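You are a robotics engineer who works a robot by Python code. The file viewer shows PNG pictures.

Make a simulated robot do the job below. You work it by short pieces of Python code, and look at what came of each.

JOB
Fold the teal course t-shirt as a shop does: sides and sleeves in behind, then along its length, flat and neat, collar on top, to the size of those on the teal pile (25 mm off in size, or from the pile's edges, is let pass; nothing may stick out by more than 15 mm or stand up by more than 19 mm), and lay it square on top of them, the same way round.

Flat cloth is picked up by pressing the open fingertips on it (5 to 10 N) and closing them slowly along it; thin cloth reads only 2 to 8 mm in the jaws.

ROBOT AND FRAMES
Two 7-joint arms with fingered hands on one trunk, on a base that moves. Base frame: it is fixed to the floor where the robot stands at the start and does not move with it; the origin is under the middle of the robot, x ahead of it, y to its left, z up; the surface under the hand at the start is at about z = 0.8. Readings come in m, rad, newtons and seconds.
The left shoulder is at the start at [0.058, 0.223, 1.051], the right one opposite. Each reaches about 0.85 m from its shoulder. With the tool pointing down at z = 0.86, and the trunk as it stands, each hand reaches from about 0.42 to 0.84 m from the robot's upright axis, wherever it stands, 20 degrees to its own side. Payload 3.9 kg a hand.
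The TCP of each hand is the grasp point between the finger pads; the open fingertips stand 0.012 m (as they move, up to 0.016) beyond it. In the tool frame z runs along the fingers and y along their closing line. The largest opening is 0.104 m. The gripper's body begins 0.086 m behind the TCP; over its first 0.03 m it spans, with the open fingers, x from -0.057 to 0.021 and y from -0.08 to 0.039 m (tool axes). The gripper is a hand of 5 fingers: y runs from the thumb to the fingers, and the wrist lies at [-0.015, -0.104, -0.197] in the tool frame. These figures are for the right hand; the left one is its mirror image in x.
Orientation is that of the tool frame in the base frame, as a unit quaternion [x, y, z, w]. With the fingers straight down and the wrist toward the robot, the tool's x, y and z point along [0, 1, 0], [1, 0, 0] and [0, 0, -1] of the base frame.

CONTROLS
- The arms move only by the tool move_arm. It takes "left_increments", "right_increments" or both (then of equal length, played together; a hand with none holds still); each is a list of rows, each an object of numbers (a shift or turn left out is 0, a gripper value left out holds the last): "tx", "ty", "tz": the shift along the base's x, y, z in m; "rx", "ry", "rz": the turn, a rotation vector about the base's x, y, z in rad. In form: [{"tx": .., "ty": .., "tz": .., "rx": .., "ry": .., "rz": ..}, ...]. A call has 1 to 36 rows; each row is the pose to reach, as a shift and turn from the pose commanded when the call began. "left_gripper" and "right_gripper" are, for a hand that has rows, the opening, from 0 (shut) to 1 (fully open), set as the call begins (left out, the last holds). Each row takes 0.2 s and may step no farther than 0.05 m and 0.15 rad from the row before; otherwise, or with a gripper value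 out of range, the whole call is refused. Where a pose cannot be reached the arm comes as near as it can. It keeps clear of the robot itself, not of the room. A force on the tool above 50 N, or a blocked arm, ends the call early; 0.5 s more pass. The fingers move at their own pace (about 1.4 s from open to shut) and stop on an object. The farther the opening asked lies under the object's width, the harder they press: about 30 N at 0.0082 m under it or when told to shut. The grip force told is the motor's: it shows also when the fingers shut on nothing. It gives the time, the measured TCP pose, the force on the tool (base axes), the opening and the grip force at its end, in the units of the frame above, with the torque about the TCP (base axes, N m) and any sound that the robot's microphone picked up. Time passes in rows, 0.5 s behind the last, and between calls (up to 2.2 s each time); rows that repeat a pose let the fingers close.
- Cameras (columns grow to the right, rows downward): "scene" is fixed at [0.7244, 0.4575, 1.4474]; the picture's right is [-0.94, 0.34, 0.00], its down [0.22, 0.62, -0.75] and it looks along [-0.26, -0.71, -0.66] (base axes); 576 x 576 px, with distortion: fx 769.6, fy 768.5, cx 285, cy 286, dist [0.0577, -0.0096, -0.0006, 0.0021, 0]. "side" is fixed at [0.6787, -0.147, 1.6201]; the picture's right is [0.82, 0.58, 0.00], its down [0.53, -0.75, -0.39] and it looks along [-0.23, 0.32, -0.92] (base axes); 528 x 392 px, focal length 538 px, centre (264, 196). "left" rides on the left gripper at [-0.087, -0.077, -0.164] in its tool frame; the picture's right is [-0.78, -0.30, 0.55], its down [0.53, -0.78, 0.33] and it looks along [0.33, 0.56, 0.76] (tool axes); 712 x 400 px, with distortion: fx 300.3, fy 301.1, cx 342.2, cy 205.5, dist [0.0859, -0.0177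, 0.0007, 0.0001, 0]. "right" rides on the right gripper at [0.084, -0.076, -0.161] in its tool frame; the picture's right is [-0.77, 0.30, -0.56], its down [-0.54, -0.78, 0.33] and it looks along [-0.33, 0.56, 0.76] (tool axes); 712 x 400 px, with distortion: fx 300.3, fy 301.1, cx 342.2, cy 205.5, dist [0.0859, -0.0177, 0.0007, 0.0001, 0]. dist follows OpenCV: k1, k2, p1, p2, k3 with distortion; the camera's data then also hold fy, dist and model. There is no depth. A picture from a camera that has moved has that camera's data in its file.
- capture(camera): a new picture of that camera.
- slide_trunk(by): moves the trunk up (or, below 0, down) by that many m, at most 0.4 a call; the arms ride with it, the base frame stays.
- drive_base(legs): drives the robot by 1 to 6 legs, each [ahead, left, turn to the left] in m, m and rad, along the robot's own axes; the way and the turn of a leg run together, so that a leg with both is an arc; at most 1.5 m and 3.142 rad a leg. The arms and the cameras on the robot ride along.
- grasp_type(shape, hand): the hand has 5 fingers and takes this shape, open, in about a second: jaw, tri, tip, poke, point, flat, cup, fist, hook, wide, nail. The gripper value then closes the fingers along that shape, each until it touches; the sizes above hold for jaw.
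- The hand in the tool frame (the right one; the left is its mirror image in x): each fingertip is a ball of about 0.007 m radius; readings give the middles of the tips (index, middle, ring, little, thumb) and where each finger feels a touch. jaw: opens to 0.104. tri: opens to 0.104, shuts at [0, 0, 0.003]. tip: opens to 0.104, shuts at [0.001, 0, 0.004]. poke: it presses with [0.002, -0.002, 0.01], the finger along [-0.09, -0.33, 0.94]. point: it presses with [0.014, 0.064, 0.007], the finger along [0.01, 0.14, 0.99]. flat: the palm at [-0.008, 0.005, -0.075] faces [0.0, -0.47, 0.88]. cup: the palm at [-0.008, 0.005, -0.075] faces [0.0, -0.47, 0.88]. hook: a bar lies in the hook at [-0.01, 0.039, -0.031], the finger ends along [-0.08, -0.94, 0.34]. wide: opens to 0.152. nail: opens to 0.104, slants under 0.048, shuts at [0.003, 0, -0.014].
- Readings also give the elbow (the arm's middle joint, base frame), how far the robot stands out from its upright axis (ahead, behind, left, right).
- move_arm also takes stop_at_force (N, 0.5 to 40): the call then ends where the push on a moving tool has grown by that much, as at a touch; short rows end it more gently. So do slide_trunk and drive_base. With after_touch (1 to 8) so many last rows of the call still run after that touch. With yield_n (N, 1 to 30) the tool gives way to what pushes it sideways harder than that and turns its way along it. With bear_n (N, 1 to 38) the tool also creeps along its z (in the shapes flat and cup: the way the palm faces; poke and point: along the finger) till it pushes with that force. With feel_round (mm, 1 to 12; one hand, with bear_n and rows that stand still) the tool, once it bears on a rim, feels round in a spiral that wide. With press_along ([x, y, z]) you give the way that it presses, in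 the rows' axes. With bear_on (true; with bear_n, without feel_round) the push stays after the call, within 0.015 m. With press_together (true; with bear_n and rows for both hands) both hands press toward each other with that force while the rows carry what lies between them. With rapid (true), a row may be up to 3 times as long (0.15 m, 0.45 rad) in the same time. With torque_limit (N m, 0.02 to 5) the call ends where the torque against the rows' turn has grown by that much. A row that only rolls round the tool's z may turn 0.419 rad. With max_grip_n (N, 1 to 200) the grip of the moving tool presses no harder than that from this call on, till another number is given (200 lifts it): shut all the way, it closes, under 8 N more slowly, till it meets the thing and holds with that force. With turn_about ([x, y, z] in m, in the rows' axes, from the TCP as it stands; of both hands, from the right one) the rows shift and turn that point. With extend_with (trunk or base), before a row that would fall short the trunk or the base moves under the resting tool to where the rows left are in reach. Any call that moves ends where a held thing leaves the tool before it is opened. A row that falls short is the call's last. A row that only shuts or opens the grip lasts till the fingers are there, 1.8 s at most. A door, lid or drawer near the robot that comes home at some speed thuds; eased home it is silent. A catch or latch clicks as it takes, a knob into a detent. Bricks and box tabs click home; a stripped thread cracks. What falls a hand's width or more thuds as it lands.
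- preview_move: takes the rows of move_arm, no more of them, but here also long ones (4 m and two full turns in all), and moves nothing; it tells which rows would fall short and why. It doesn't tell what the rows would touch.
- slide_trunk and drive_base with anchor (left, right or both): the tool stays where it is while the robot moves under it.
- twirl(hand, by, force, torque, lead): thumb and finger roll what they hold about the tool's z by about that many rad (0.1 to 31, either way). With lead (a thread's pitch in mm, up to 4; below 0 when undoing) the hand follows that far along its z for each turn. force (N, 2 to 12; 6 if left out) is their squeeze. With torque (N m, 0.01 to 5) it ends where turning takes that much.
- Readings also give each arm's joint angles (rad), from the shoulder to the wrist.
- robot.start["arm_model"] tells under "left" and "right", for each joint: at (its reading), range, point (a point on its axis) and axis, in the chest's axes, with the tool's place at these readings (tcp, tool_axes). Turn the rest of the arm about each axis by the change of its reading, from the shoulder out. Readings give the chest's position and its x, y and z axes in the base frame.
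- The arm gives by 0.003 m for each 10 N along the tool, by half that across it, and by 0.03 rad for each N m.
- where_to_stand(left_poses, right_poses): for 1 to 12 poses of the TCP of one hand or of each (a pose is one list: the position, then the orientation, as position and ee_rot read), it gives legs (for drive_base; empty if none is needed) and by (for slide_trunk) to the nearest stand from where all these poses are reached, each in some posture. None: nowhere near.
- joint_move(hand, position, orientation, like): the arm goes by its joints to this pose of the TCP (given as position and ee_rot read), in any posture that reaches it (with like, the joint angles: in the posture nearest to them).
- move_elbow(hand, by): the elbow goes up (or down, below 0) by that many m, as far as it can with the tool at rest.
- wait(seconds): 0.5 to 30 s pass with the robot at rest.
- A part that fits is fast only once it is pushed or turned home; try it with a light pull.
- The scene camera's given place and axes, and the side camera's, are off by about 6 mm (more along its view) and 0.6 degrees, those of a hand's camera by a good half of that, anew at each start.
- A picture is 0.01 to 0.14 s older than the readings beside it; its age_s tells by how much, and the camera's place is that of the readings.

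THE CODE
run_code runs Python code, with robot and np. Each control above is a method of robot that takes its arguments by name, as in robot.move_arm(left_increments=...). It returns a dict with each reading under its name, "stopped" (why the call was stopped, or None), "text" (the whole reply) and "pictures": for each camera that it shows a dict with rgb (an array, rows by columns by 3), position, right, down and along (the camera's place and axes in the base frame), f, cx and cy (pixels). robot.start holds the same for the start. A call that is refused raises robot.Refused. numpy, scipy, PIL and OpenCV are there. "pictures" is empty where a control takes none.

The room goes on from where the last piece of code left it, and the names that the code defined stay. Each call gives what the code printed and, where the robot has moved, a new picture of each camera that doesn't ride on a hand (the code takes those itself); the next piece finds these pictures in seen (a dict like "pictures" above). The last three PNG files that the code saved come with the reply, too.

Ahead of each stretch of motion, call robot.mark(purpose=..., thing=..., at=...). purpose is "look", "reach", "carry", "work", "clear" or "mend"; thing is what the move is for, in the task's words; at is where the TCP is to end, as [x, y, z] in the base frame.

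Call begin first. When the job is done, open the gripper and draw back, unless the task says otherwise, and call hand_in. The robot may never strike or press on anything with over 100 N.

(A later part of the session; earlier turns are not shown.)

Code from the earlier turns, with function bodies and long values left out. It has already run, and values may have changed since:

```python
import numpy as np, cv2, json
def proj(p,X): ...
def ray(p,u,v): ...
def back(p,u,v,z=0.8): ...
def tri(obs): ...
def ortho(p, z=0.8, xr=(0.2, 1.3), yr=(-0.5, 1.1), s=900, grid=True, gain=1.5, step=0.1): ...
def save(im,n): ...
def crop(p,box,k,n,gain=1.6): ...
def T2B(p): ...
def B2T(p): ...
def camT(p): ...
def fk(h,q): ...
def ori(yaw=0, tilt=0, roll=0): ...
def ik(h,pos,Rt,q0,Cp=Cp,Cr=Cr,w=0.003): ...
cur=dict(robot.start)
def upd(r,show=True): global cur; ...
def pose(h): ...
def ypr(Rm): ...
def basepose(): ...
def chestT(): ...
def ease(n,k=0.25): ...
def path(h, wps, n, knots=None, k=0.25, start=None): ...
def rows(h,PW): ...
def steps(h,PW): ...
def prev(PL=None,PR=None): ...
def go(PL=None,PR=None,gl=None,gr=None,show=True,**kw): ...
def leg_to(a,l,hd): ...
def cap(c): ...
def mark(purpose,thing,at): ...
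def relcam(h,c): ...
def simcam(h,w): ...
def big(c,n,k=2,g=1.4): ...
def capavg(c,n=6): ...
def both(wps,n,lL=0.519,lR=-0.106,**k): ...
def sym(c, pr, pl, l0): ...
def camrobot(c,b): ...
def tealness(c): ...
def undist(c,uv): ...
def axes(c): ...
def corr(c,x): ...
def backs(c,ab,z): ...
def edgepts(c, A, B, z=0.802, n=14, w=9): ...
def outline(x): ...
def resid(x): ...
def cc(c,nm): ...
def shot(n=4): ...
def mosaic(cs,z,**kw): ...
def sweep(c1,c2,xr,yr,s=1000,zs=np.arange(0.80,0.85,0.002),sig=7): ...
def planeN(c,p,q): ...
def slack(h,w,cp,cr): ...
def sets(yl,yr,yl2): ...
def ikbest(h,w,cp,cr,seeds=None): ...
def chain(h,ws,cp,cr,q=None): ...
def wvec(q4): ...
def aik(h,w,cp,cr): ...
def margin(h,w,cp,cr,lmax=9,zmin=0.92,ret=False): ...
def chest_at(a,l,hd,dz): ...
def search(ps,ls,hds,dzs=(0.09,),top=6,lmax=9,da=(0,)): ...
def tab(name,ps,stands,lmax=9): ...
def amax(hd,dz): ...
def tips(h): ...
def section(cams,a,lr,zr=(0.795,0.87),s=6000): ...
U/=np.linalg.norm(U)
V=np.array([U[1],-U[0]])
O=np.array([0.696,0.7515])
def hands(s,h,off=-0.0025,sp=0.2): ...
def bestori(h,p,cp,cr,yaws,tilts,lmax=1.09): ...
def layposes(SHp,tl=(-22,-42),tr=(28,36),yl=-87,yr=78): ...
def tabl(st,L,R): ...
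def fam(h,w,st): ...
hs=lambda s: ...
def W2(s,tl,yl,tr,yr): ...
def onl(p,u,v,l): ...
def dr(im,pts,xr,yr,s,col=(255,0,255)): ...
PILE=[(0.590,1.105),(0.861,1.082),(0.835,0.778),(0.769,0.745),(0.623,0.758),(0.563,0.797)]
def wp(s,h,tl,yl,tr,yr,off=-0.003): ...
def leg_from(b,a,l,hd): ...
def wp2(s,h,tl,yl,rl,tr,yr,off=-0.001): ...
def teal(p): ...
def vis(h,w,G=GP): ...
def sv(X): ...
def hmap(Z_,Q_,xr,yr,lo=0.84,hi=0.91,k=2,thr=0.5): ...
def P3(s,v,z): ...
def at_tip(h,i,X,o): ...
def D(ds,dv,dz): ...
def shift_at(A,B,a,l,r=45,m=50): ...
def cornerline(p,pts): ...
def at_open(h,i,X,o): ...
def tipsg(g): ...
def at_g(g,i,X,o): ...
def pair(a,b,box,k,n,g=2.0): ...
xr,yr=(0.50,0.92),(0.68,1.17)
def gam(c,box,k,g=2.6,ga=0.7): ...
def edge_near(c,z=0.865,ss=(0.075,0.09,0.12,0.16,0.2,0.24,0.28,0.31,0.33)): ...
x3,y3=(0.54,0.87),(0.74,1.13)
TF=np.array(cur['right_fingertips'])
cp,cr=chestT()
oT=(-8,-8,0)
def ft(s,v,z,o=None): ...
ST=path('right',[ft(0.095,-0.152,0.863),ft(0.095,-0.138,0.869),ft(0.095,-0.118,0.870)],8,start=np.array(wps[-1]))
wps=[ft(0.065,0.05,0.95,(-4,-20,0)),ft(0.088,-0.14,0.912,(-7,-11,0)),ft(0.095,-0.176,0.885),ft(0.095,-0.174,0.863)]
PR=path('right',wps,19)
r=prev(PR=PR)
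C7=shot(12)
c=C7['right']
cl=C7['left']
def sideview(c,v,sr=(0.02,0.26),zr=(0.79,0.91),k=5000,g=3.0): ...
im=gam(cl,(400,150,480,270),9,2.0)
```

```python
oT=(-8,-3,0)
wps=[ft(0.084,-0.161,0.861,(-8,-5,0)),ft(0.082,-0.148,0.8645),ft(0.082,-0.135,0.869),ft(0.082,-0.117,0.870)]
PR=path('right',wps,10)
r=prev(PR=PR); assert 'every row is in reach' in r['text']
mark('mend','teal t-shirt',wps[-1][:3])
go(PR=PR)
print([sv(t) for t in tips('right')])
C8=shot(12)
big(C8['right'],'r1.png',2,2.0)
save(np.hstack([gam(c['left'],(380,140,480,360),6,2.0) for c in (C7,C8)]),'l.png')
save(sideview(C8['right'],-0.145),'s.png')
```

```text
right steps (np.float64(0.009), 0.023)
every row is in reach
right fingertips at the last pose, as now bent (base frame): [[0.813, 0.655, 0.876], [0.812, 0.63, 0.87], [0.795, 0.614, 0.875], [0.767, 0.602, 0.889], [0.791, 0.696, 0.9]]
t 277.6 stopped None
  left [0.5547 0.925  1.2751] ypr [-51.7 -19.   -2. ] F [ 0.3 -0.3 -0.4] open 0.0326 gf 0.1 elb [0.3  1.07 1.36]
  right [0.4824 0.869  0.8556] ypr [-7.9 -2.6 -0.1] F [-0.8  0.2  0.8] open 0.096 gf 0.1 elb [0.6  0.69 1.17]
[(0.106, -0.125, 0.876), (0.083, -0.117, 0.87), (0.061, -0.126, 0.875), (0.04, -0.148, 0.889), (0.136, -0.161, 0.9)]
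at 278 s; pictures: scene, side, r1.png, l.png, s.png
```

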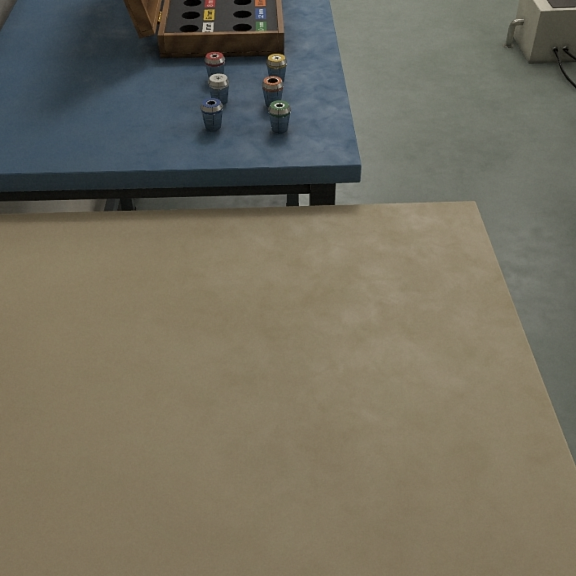

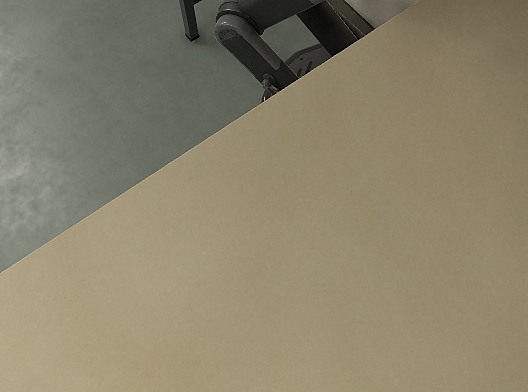

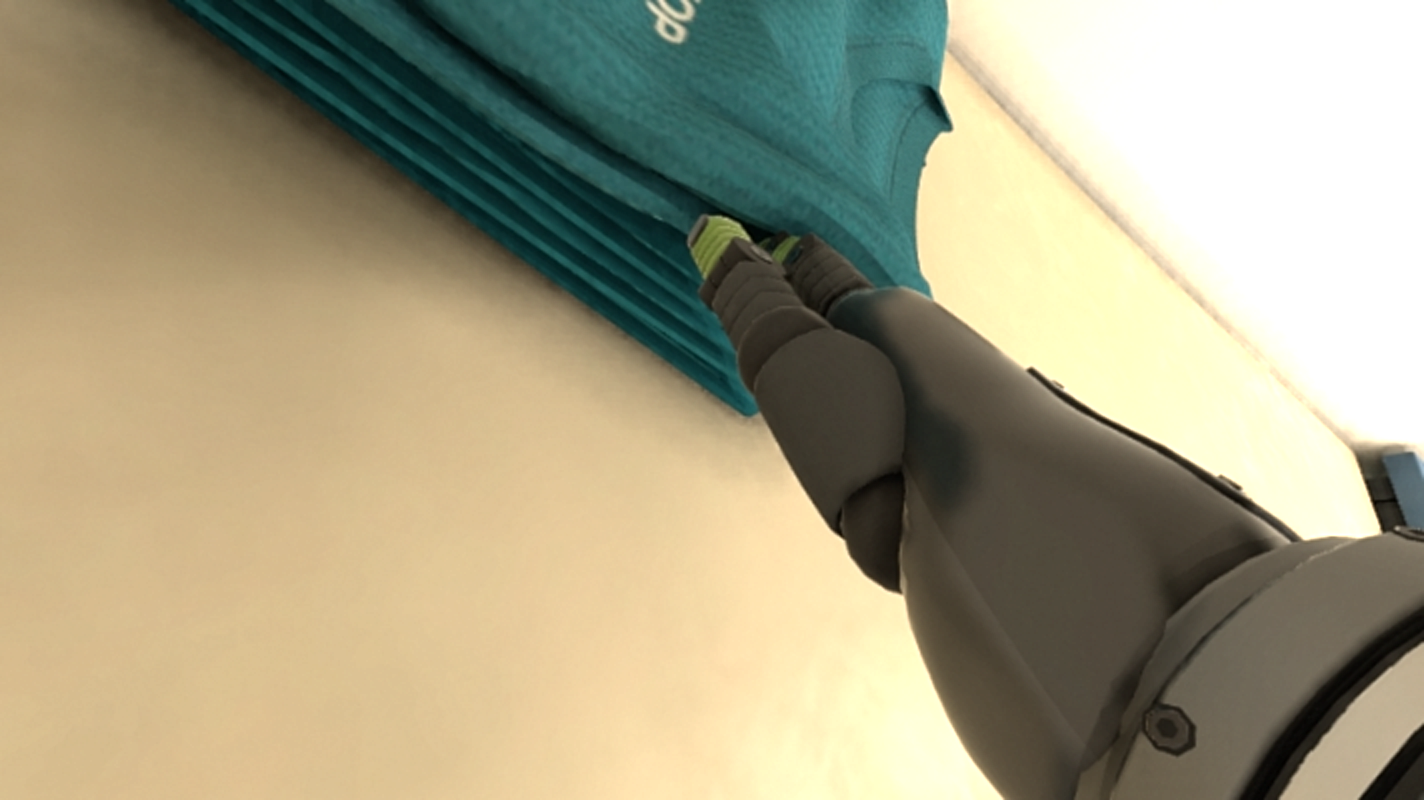

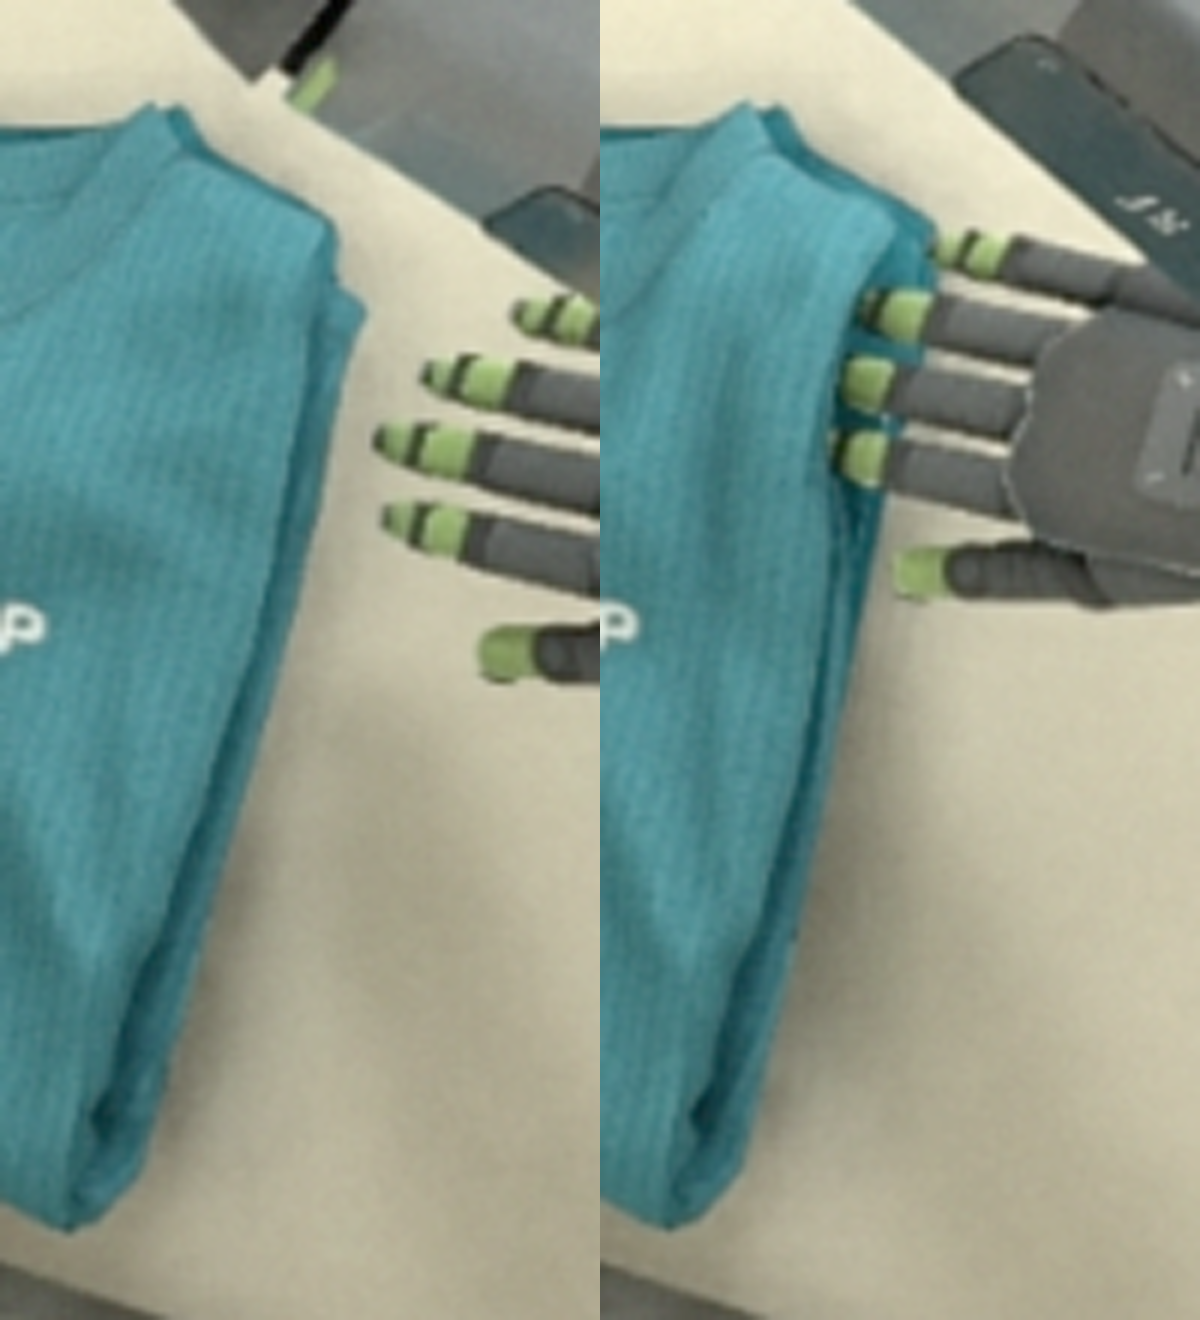

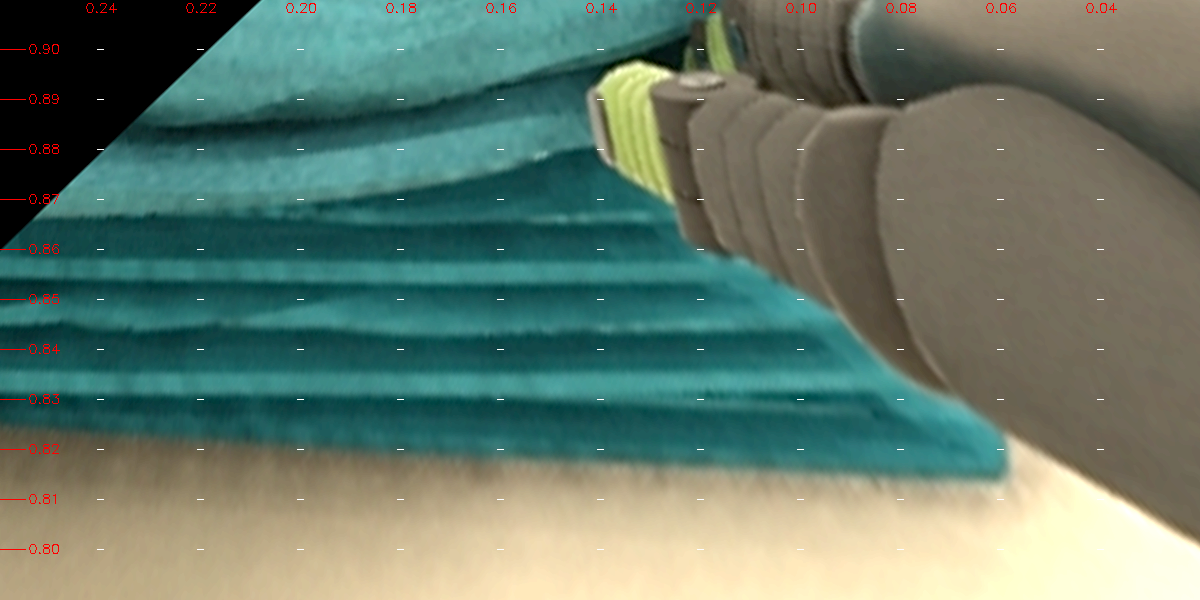

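```python
wps=[ft(0.083,-0.135,0.874),ft(0.095,-0.162,0.876),ft(0.135,-0.176,0.868),ft(0.165,-0.174,0.864)]
PR=path('right',wps,10)
r=prev(PR=PR); assert 'every row is in reach' in r['text']
mark('mend','teal t-shirt',wps[-1][:3])
go(PR=PR)
print([sv(t) for t in tips('right')])
C9=shot(12)
big(C9['right'],'r1.png',2,2.0)
save(np.hstack([gam(c['left'],(380,140,460,360),6,2.0) for c in (C7,C8,C9)]),'l.png')
print(edge_near(C7['left'],ss=(0.06,0.075,0.09,0.12,0.16,0.2,0.24,0.28,0.31)));print(edge_near(C9['left'],ss=(0.06,0.075,0.09,0.12,0.16,0.2,0.24,0.28,0.31)))
```

```text
right steps (np.float64(0.016), 0.004)
every row is in reach
right fingertips at the last pose, as now bent (base frame): [[0.791, 0.752, 0.87], [0.792, 0.728, 0.865], [0.773, 0.711, 0.869], [0.745, 0.7, 0.883], [0.769, 0.794, 0.894]]
t 280.1 stopped None
  left [0.5544 0.9256 1.2752] ypr [-51.7 -19.   -2. ] F [ 0.3 -0.1 -0.6] open 0.0326 gf 0.0 elb [0.3  1.08 1.36]
  right [0.4313 0.9564 0.8505] ypr [-7.9 -3.3 -0.2] F [-0.4  0.1  0.3] open 0.096 gf 0.1 elb [0.56 0.78 1.15]
[(0.189, -0.183, 0.87), (0.166, -0.174, 0.865), (0.144, -0.184, 0.869), (0.123, -0.206, 0.883), (0.219, -0.219, 0.894)]
[-0.1538, -0.1516, -0.1516, -0.1532, -0.152, -0.1504, -0.1476, -0.1454, -0.145]
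[-0.19, -0.188, -0.1302, -0.1436, -0.1474, -0.1476, -0.1458, -0.1448, -0.1444]
at 280 s; pictures: scene, side, r1.png, l.png
```

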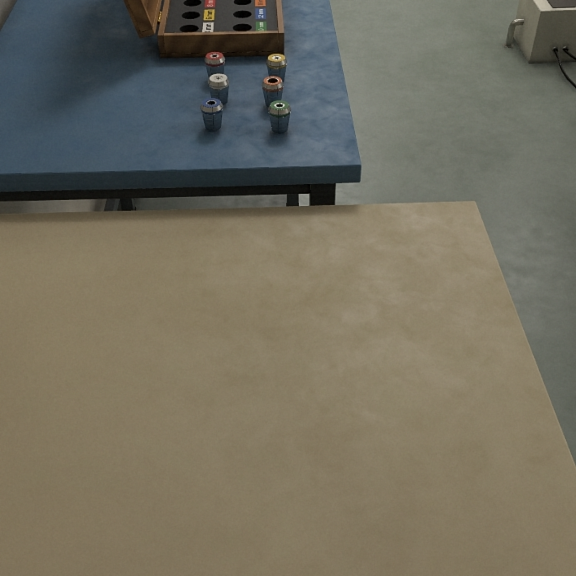

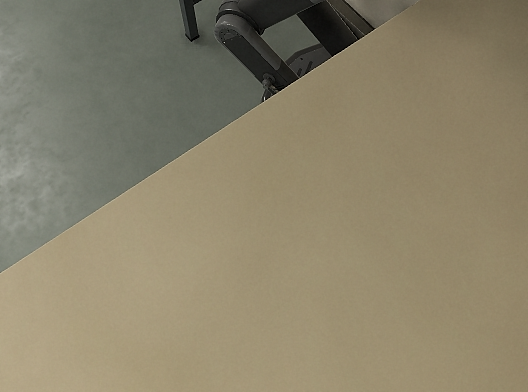

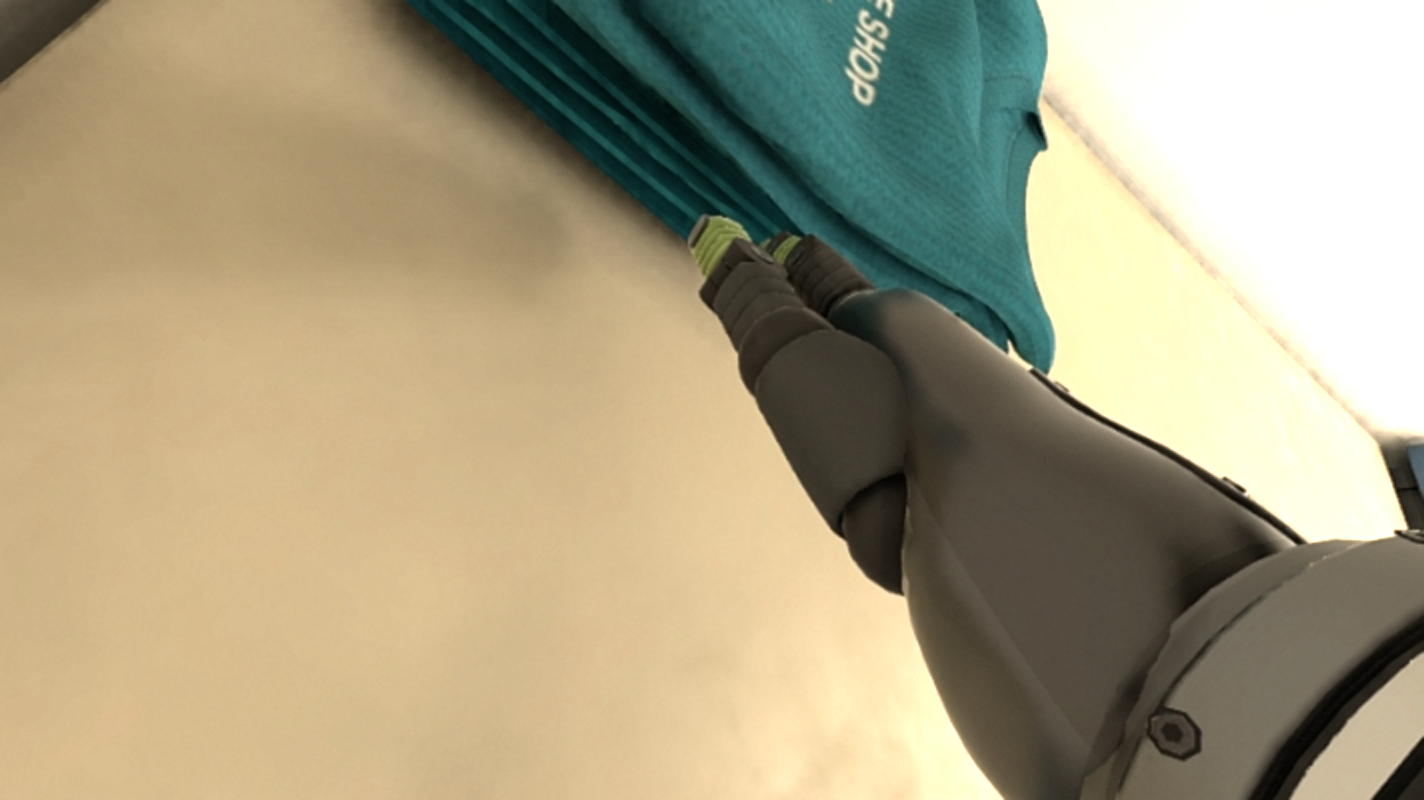

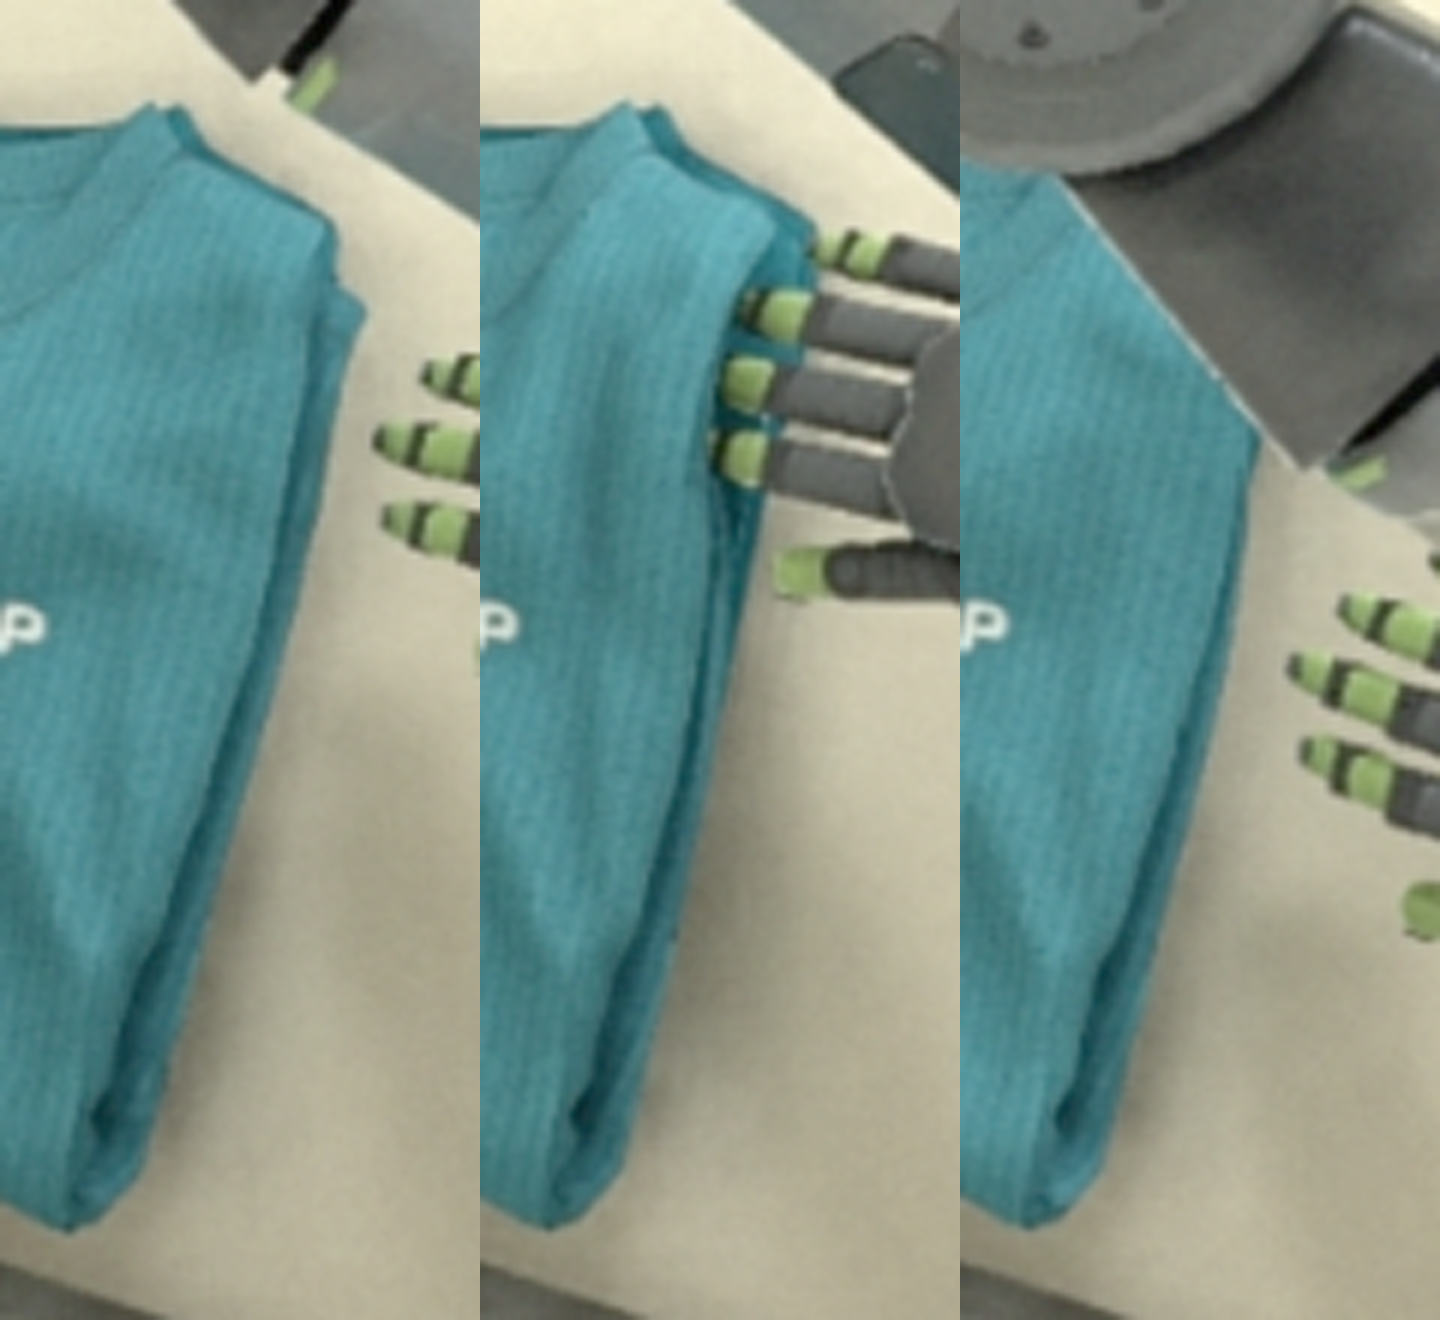

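```python
save(sideview(C9['right'],-0.14,sr=(0.02,0.32),zr=(0.80,0.93),k=4500),'s.png')
crop(C9['right'],(250,0,540,200),4,'c.png',2.8)
# heights from two right-camera views (C8 differs only near the hand) and the left camera
Z_,Q_=sweep(C9['left'],C9['right'],x3,y3,zs=np.arange(0.85,0.915,0.001))
save(hmap(Z_,Q_,x3,y3,k=3,thr=0.4),'h.png')
```

```text
at 280 s; pictures: s.png, c.png, h.png
```

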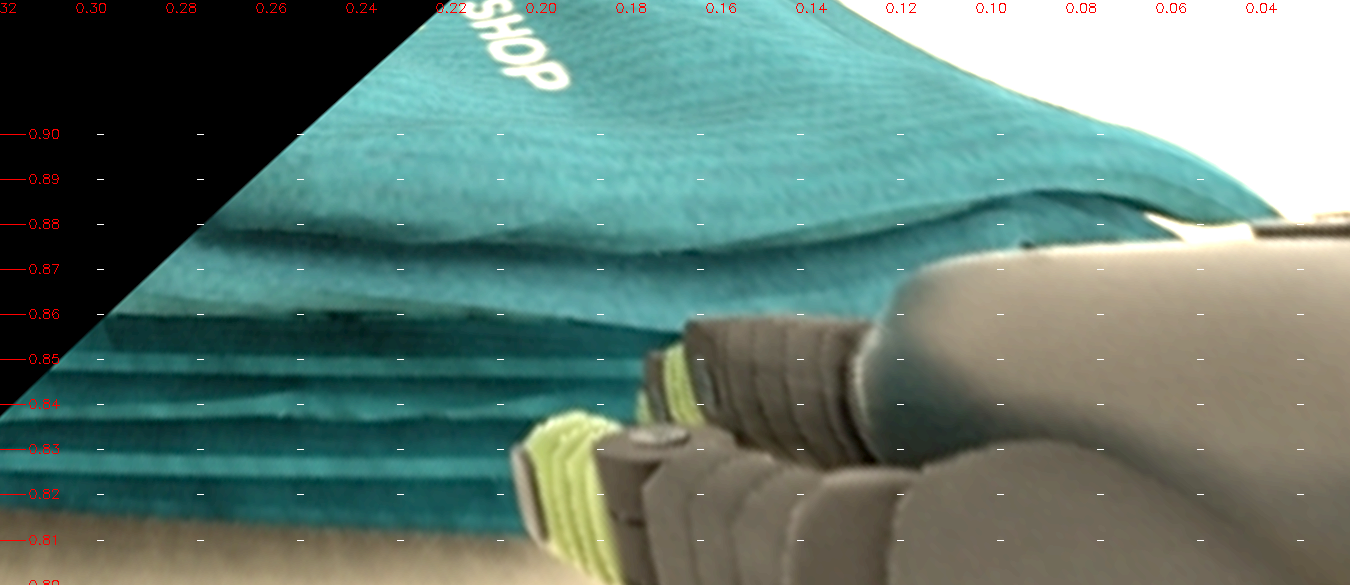

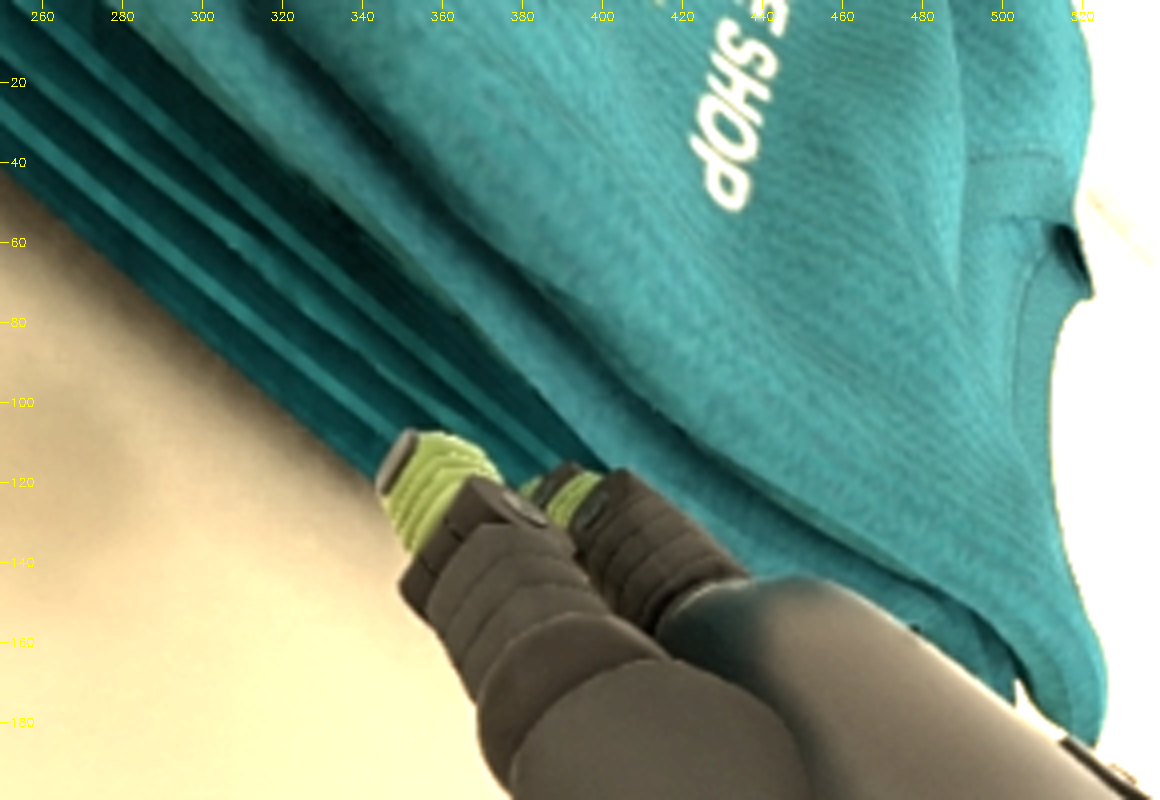

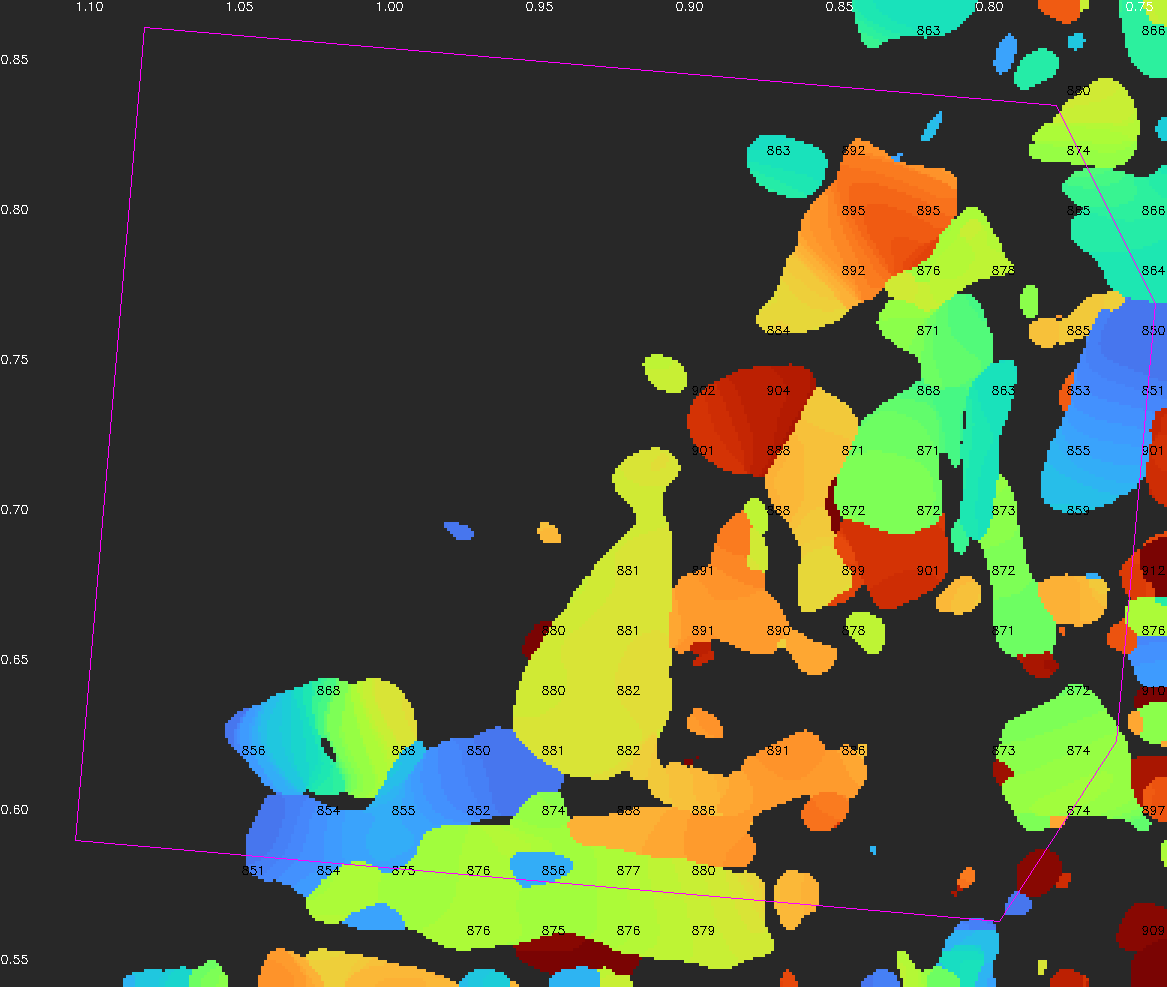

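```python
oT=(-3,-3,0)
wps=[ft(0.215,-0.172,0.864,(-4,-3,0)),ft(0.232,-0.160,0.864),ft(0.233,-0.147,0.8655),ft(0.233,-0.135,0.868),ft(0.233,-0.125,0.869)]
P1=path('right',wps,12)
wo=[ft(0.233,-0.143,0.872),ft(0.225,-0.172,0.878)]
P2=path('right',wo,5,start=np.array(wps[-1]))
PR=np.vstack([P1,P2])
print(max(simcam('right',w)['position'][1] for w in PR))
r=prev(PR=PR); assert 'every row is in reach' in r['text']
mark('mend','teal t-shirt',wps[-1][:3])
go(PR=PR)
C10=shot(12)
big(C10['right'],'r1.png',2,2.0)
save(np.hstack([gam(c['left'],(380,140,460,360),6,2.0) for c in (C7,C9,C10)]),'l.png')
print(edge_near(C10['left'],ss=(0.06,0.075,0.09,0.12,0.16,0.2,0.24,0.28,0.31,0.33)))
save(sideview(C10['right'],-0.138,sr=(0.04,0.37),zr=(0.80,0.93),k=4200),'s.png')
```

```text
1.0992047882784672
right steps (np.float64(0.012), 0.016)
every row is in reach
right fingertips at the last pose, as now bent (base frame): [[0.813, 0.806, 0.883], [0.815, 0.781, 0.878], [0.798, 0.763, 0.882], [0.771, 0.75, 0.896], [0.787, 0.845, 0.907]]
t 284.6 stopped None
  left [0.5542 0.9258 1.2752] ypr [-51.7 -19.   -2. ] F [ 0.3  0.1 -0.2] open 0.0326 gf 0.0 elb [0.3  1.08 1.36]
  right [0.4371 1.0059 0.8629] ypr [-3.  -3.2  0.4] F [-0.1 -0.3  0.2] open 0.096 gf 0.1 elb [0.55 0.8  1.16]
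[-0.1856, -0.1878, -0.1854, -0.1284, -0.145, -0.1432, -0.1432, -0.143, -0.1428, -0.1436]
at 285 s; pictures: scene, side, r1.png, l.png, s.png
```

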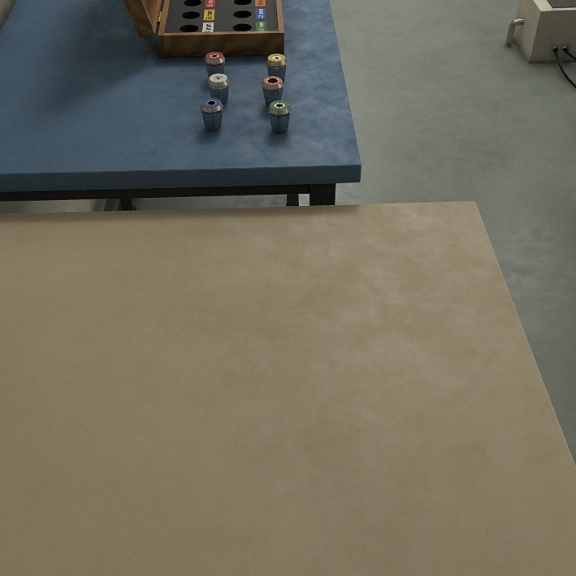

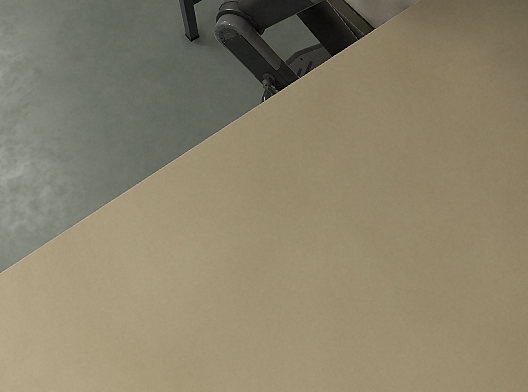

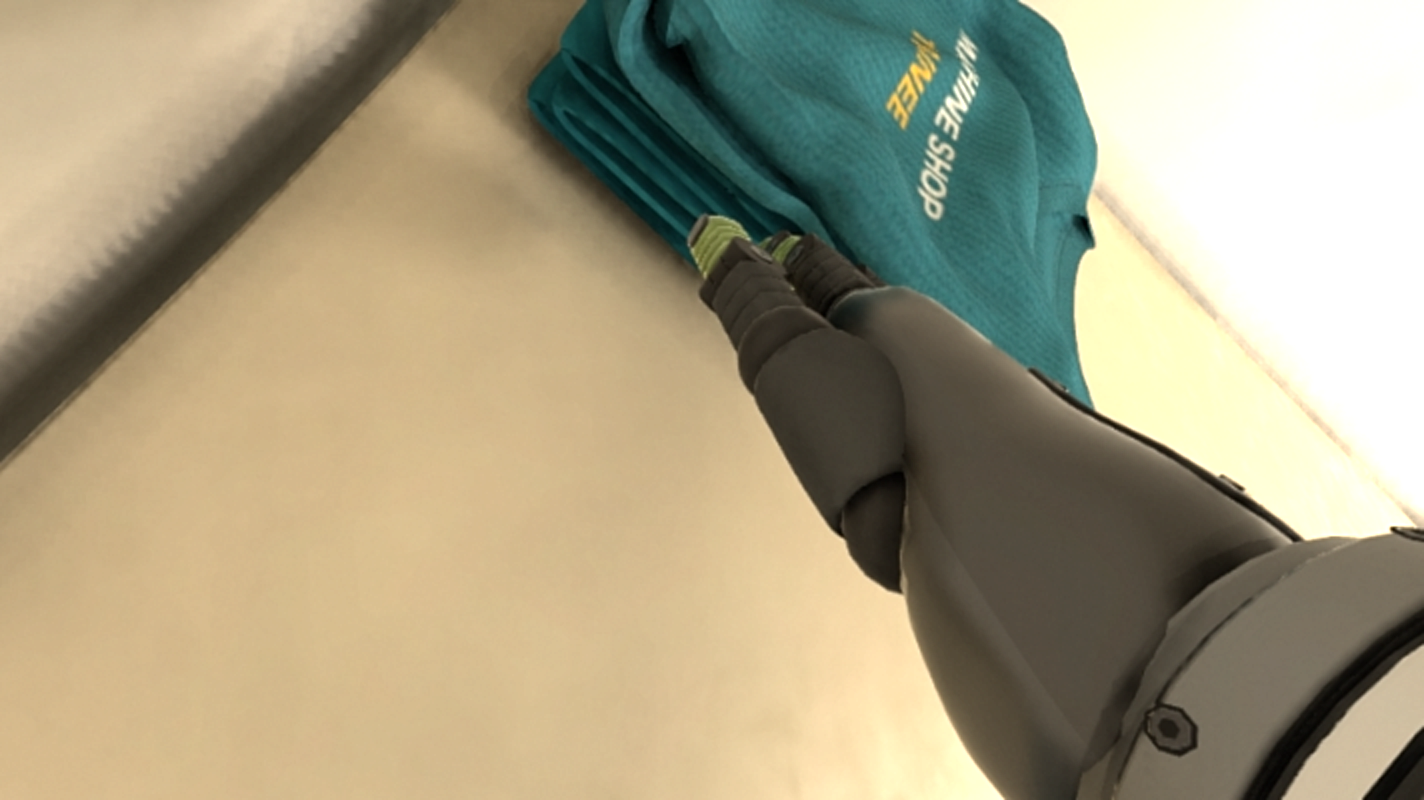

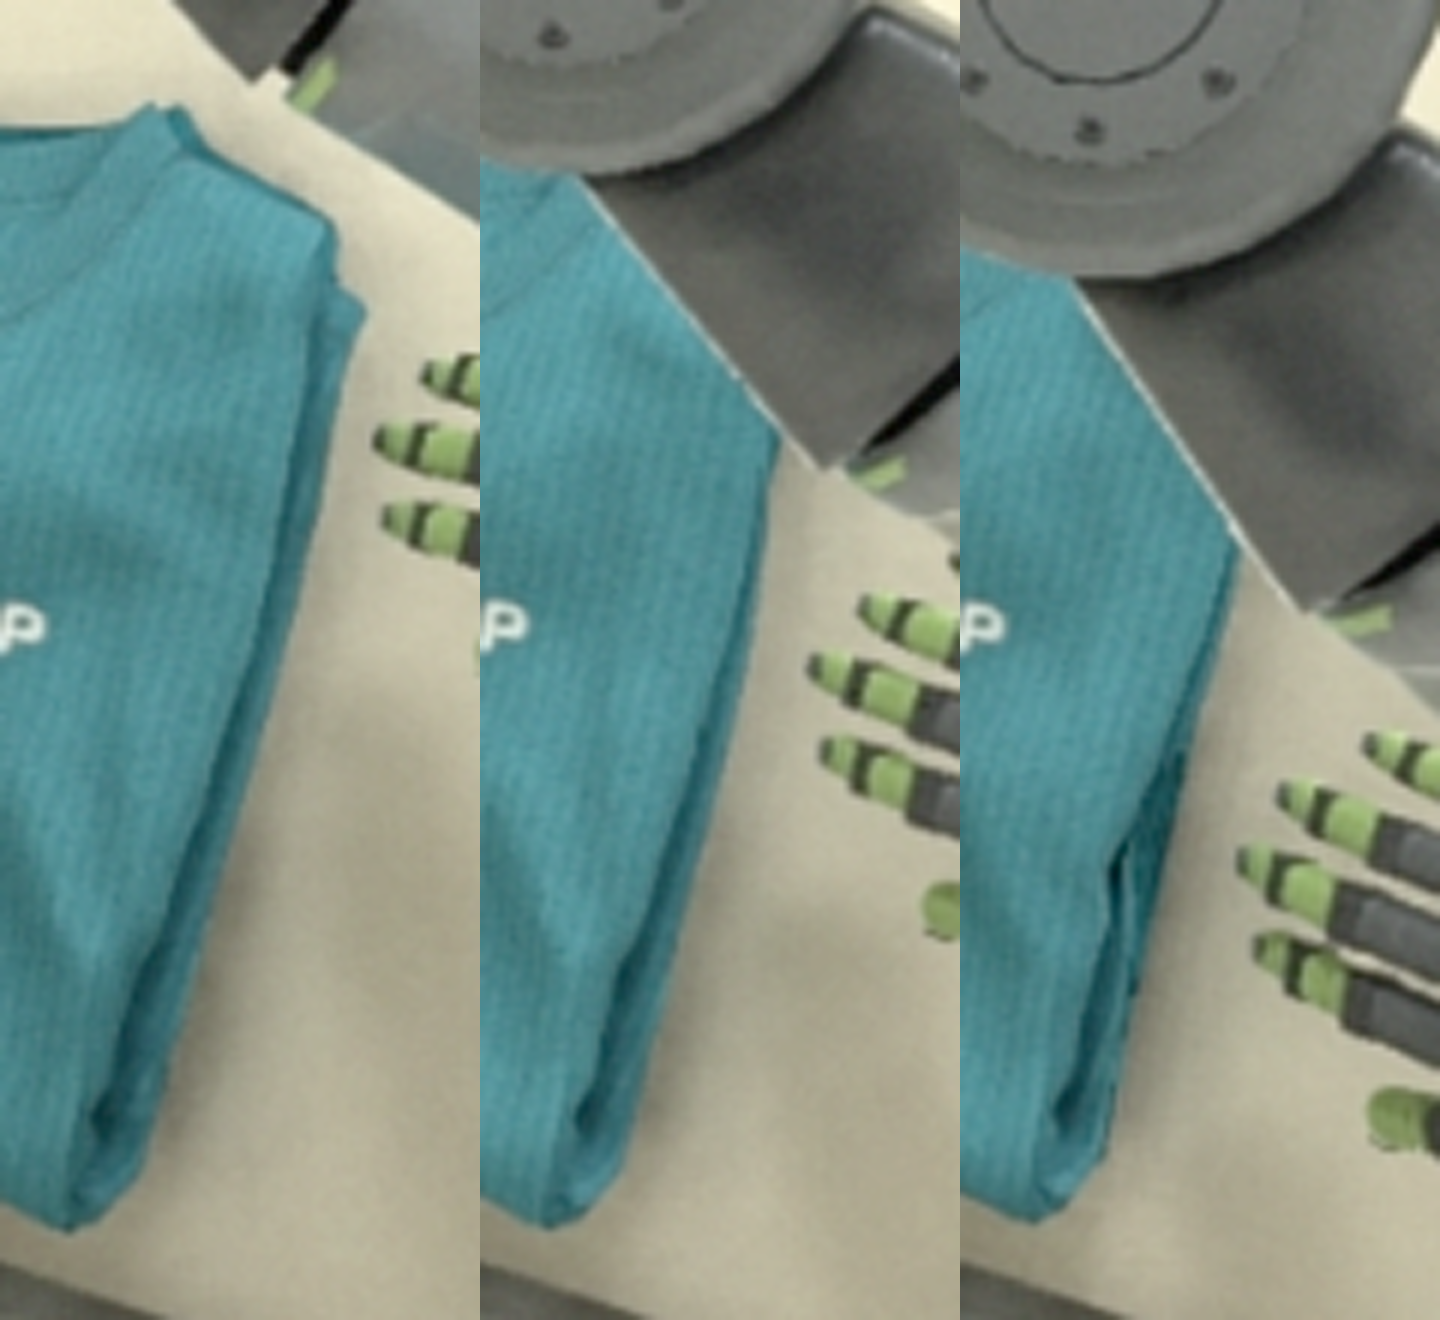

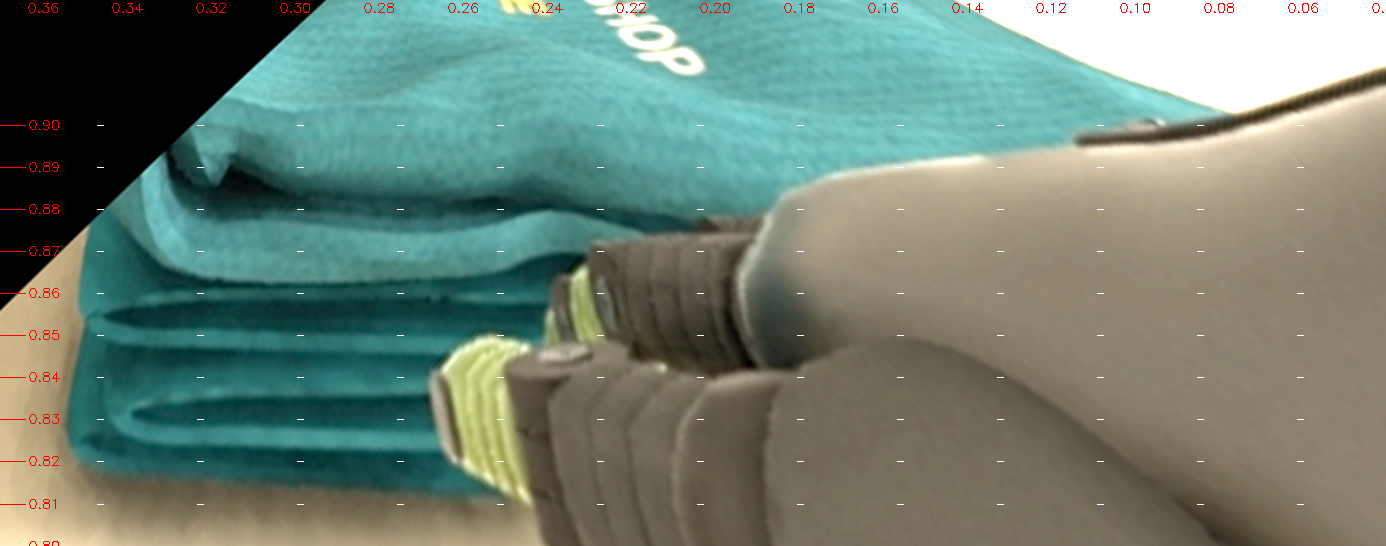

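```python
cp,cr=chestT()
wM=[0.66,0.80,1.03,25,-10,2]; wF=[0.79,0.775,1.11,68,-10,5]
PA=path('right',[[0.45,0.96,0.92,-3,-5,0],[0.54,0.87,0.965,6,-8,0],wM],14)
PB=path('right',[wF],10,start=np.array(wM))
LT=np.vstack([tips('left'),pose('left')[0]])
for w in np.vstack([PA,PB])[1::2]:
    Rm=ori(*w[3:6]); cam=simcam('right',w)['position']; wr=w[:3]+Rm@np.array([-0.015,-0.104,-0.197]); T=w[:3]+np.array(cur['right_fingertips'])@Rm.T
    print(w.round(2),round(float(margin('right',w,cp,cr)),2),'cam',np.linalg.norm(LT-cam,axis=1).min().round(2),'wrist',np.linalg.norm(LT-wr,axis=1).min().round(2),'tipz',T[:,2].min().round(3),'amax',T[:,0].max().round(2),'vis',round(vis('right',w)[0],2))
r=prev(PR=np.vstack([PA,PB]))
```

```text
[ 0.44  0.99  0.89 -3.04 -3.89  0.2 ] 0.4 cam 0.31 wrist 0.27 tipz 0.9 amax 0.55 vis 0.56
[ 0.46  0.95  0.93 -2.81 -5.36  0.  ] 0.37 cam 0.25 wrist 0.23 tipz 0.937 amax 0.56 vis 0.53
[ 0.5   0.9   0.95  1.12 -6.92  0.  ] 0.25 cam 0.2 wrist 0.18 tipz 0.955 amax 0.61 vis 0.51
[ 0.55  0.86  0.97  6.87 -8.16  0.01] 0.22 cam 0.15 wrist 0.14 tipz 0.973 amax 0.66 vis 0.52
[ 0.59  0.83  0.99 13.62 -9.11  0.54] 0.27 cam 0.11 wrist 0.13 tipz 0.996 amax 0.7 vis 0.57
[ 0.64  0.81  1.02 21.25 -9.78  1.5 ] 0.39 cam 0.08 wrist 0.15 tipz 1.02 amax 0.74 vis 0.63
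[  0.66   0.8    1.03  25.   -10.     2.  ] 0.46 cam 0.09 wrist 0.16 tipz 1.031 amax 0.76 vis 0.66
[  0.68   0.8    1.04  30.55 -10.     2.39] 0.54 cam 0.09 wrist 0.18 tipz 1.041 amax 0.78 vis 0.71
[  0.71   0.79   1.06  41.17 -10.     3.13] 0.71 cam 0.11 wrist 0.21 tipz 1.061 amax 0.81 vis 0.79
[  0.74   0.78   1.08  51.83 -10.     3.87] 0.7 cam 0.15 wrist 0.25 tipz 1.08 amax 0.84 vis 0.87
[  0.77   0.78   1.1   62.45 -10.     4.61] 0.58 cam 0.18 wrist 0.28 tipz 1.1 amax 0.86 vis 0.88
[  0.79   0.78   1.11  68.   -10.     5.  ] 0.5 cam 0.2 wrist 0.3 tipz 1.11 amax 0.87 vis 0.89
right steps (np.float64(0.035), 0.092)
every row is in reach
right fingertips at the last pose, as now bent (base frame): [[1.041, 0.586, 1.12], [1.063, 0.579, 1.111], [1.076, 0.557, 1.115], [1.081, 0.528, 1.129], [0.999, 0.576, 1.15]]
at 285 s; pictures: scene, side
```

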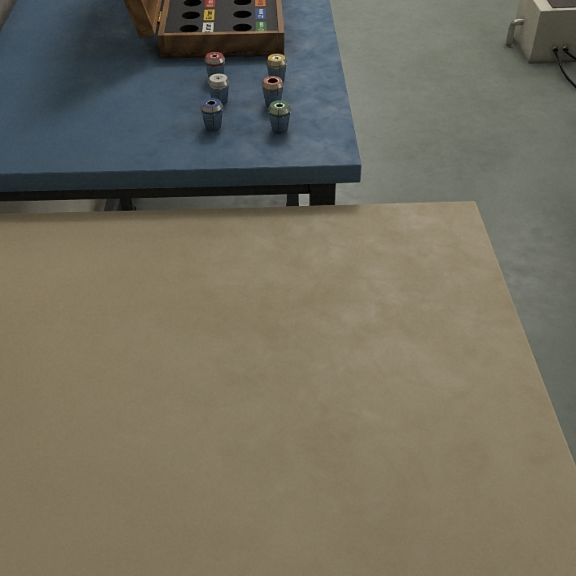

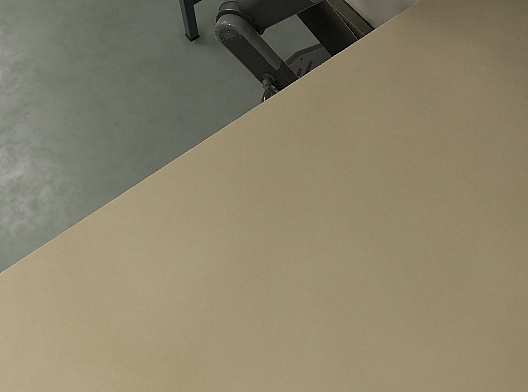

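```python
wM=[0.655,0.765,1.0,38,-6,2]
PA=path('right',[[0.45,0.955,0.92,-3,-5,0],[0.54,0.85,0.955,10,-6,0],wM],14)
PB=path('right',[wF],9,start=np.array(wM))
print(min(np.linalg.norm(LT-simcam('right',w)['position'],axis=1).min() for w in np.vstack([PA,PB])),vis('right',wM))
r=prev(PR=np.vstack([PA,PB])); assert 'every row is in reach' in r['text']
mark('clear','teal t-shirt',wF[:3])
go(PR=PA); C11=shot(14)
PB=path('right',[wF],9)
go(PR=PB); C12=shot(16)
big(C11['right'],'r1.png',2,1.8); big(C12['right'],'r2.png',2,1.8)
save(np.hstack([dr(mosaic([c],0.878,xr=xr,yr=yr,s=1600,step=0.05,gain=2.1),PILE,xr,yr,1600) for c in (C12['right'],C12['left'])]),'m.png')
```

```text
0.13793974251263244 (np.float64(0.6296296296296297), array([0.56036652, 0.79070279, 1.16965604]))
right steps (np.float64(0.036), 0.105)
every row is in reach
right fingertips at the last pose, as now bent (base frame): [[1.041, 0.586, 1.12], [1.063, 0.579, 1.111], [1.076, 0.557, 1.115], [1.081, 0.528, 1.129], [0.999, 0.576, 1.15]]
t 288.5 stopped None
  left [0.5548 0.9249 1.2753] ypr [-51.7 -19.   -2. ] F [ 0.2 -0.2 -0.5] open 0.0326 gf 0.1 elb [0.3  1.08 1.36]
  right [0.6552 0.7648 0.9997] ypr [37.7 -5.9  1.8] F [-0.3 -0.1  0.5] open 0.096 gf 0.1 elb [0.53 0.4  1.2 ]
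t 290.9 stopped None
  left [0.5548 0.9247 1.2754] ypr [-51.7 -19.   -2. ] F [-0.1 -0.1 -0.2] open 0.0326 gf 0.2 elb [0.3  1.08 1.36]
  right [0.7894 0.7749 1.1101] ypr [68.3 -9.7  5.2] F [-0.7 -0.   0.4] open 0.096 gf 0.0 elb [0.58 0.5  1.25]
at 291 s; pictures: scene, side, r1.png, r2.png, m.png
```

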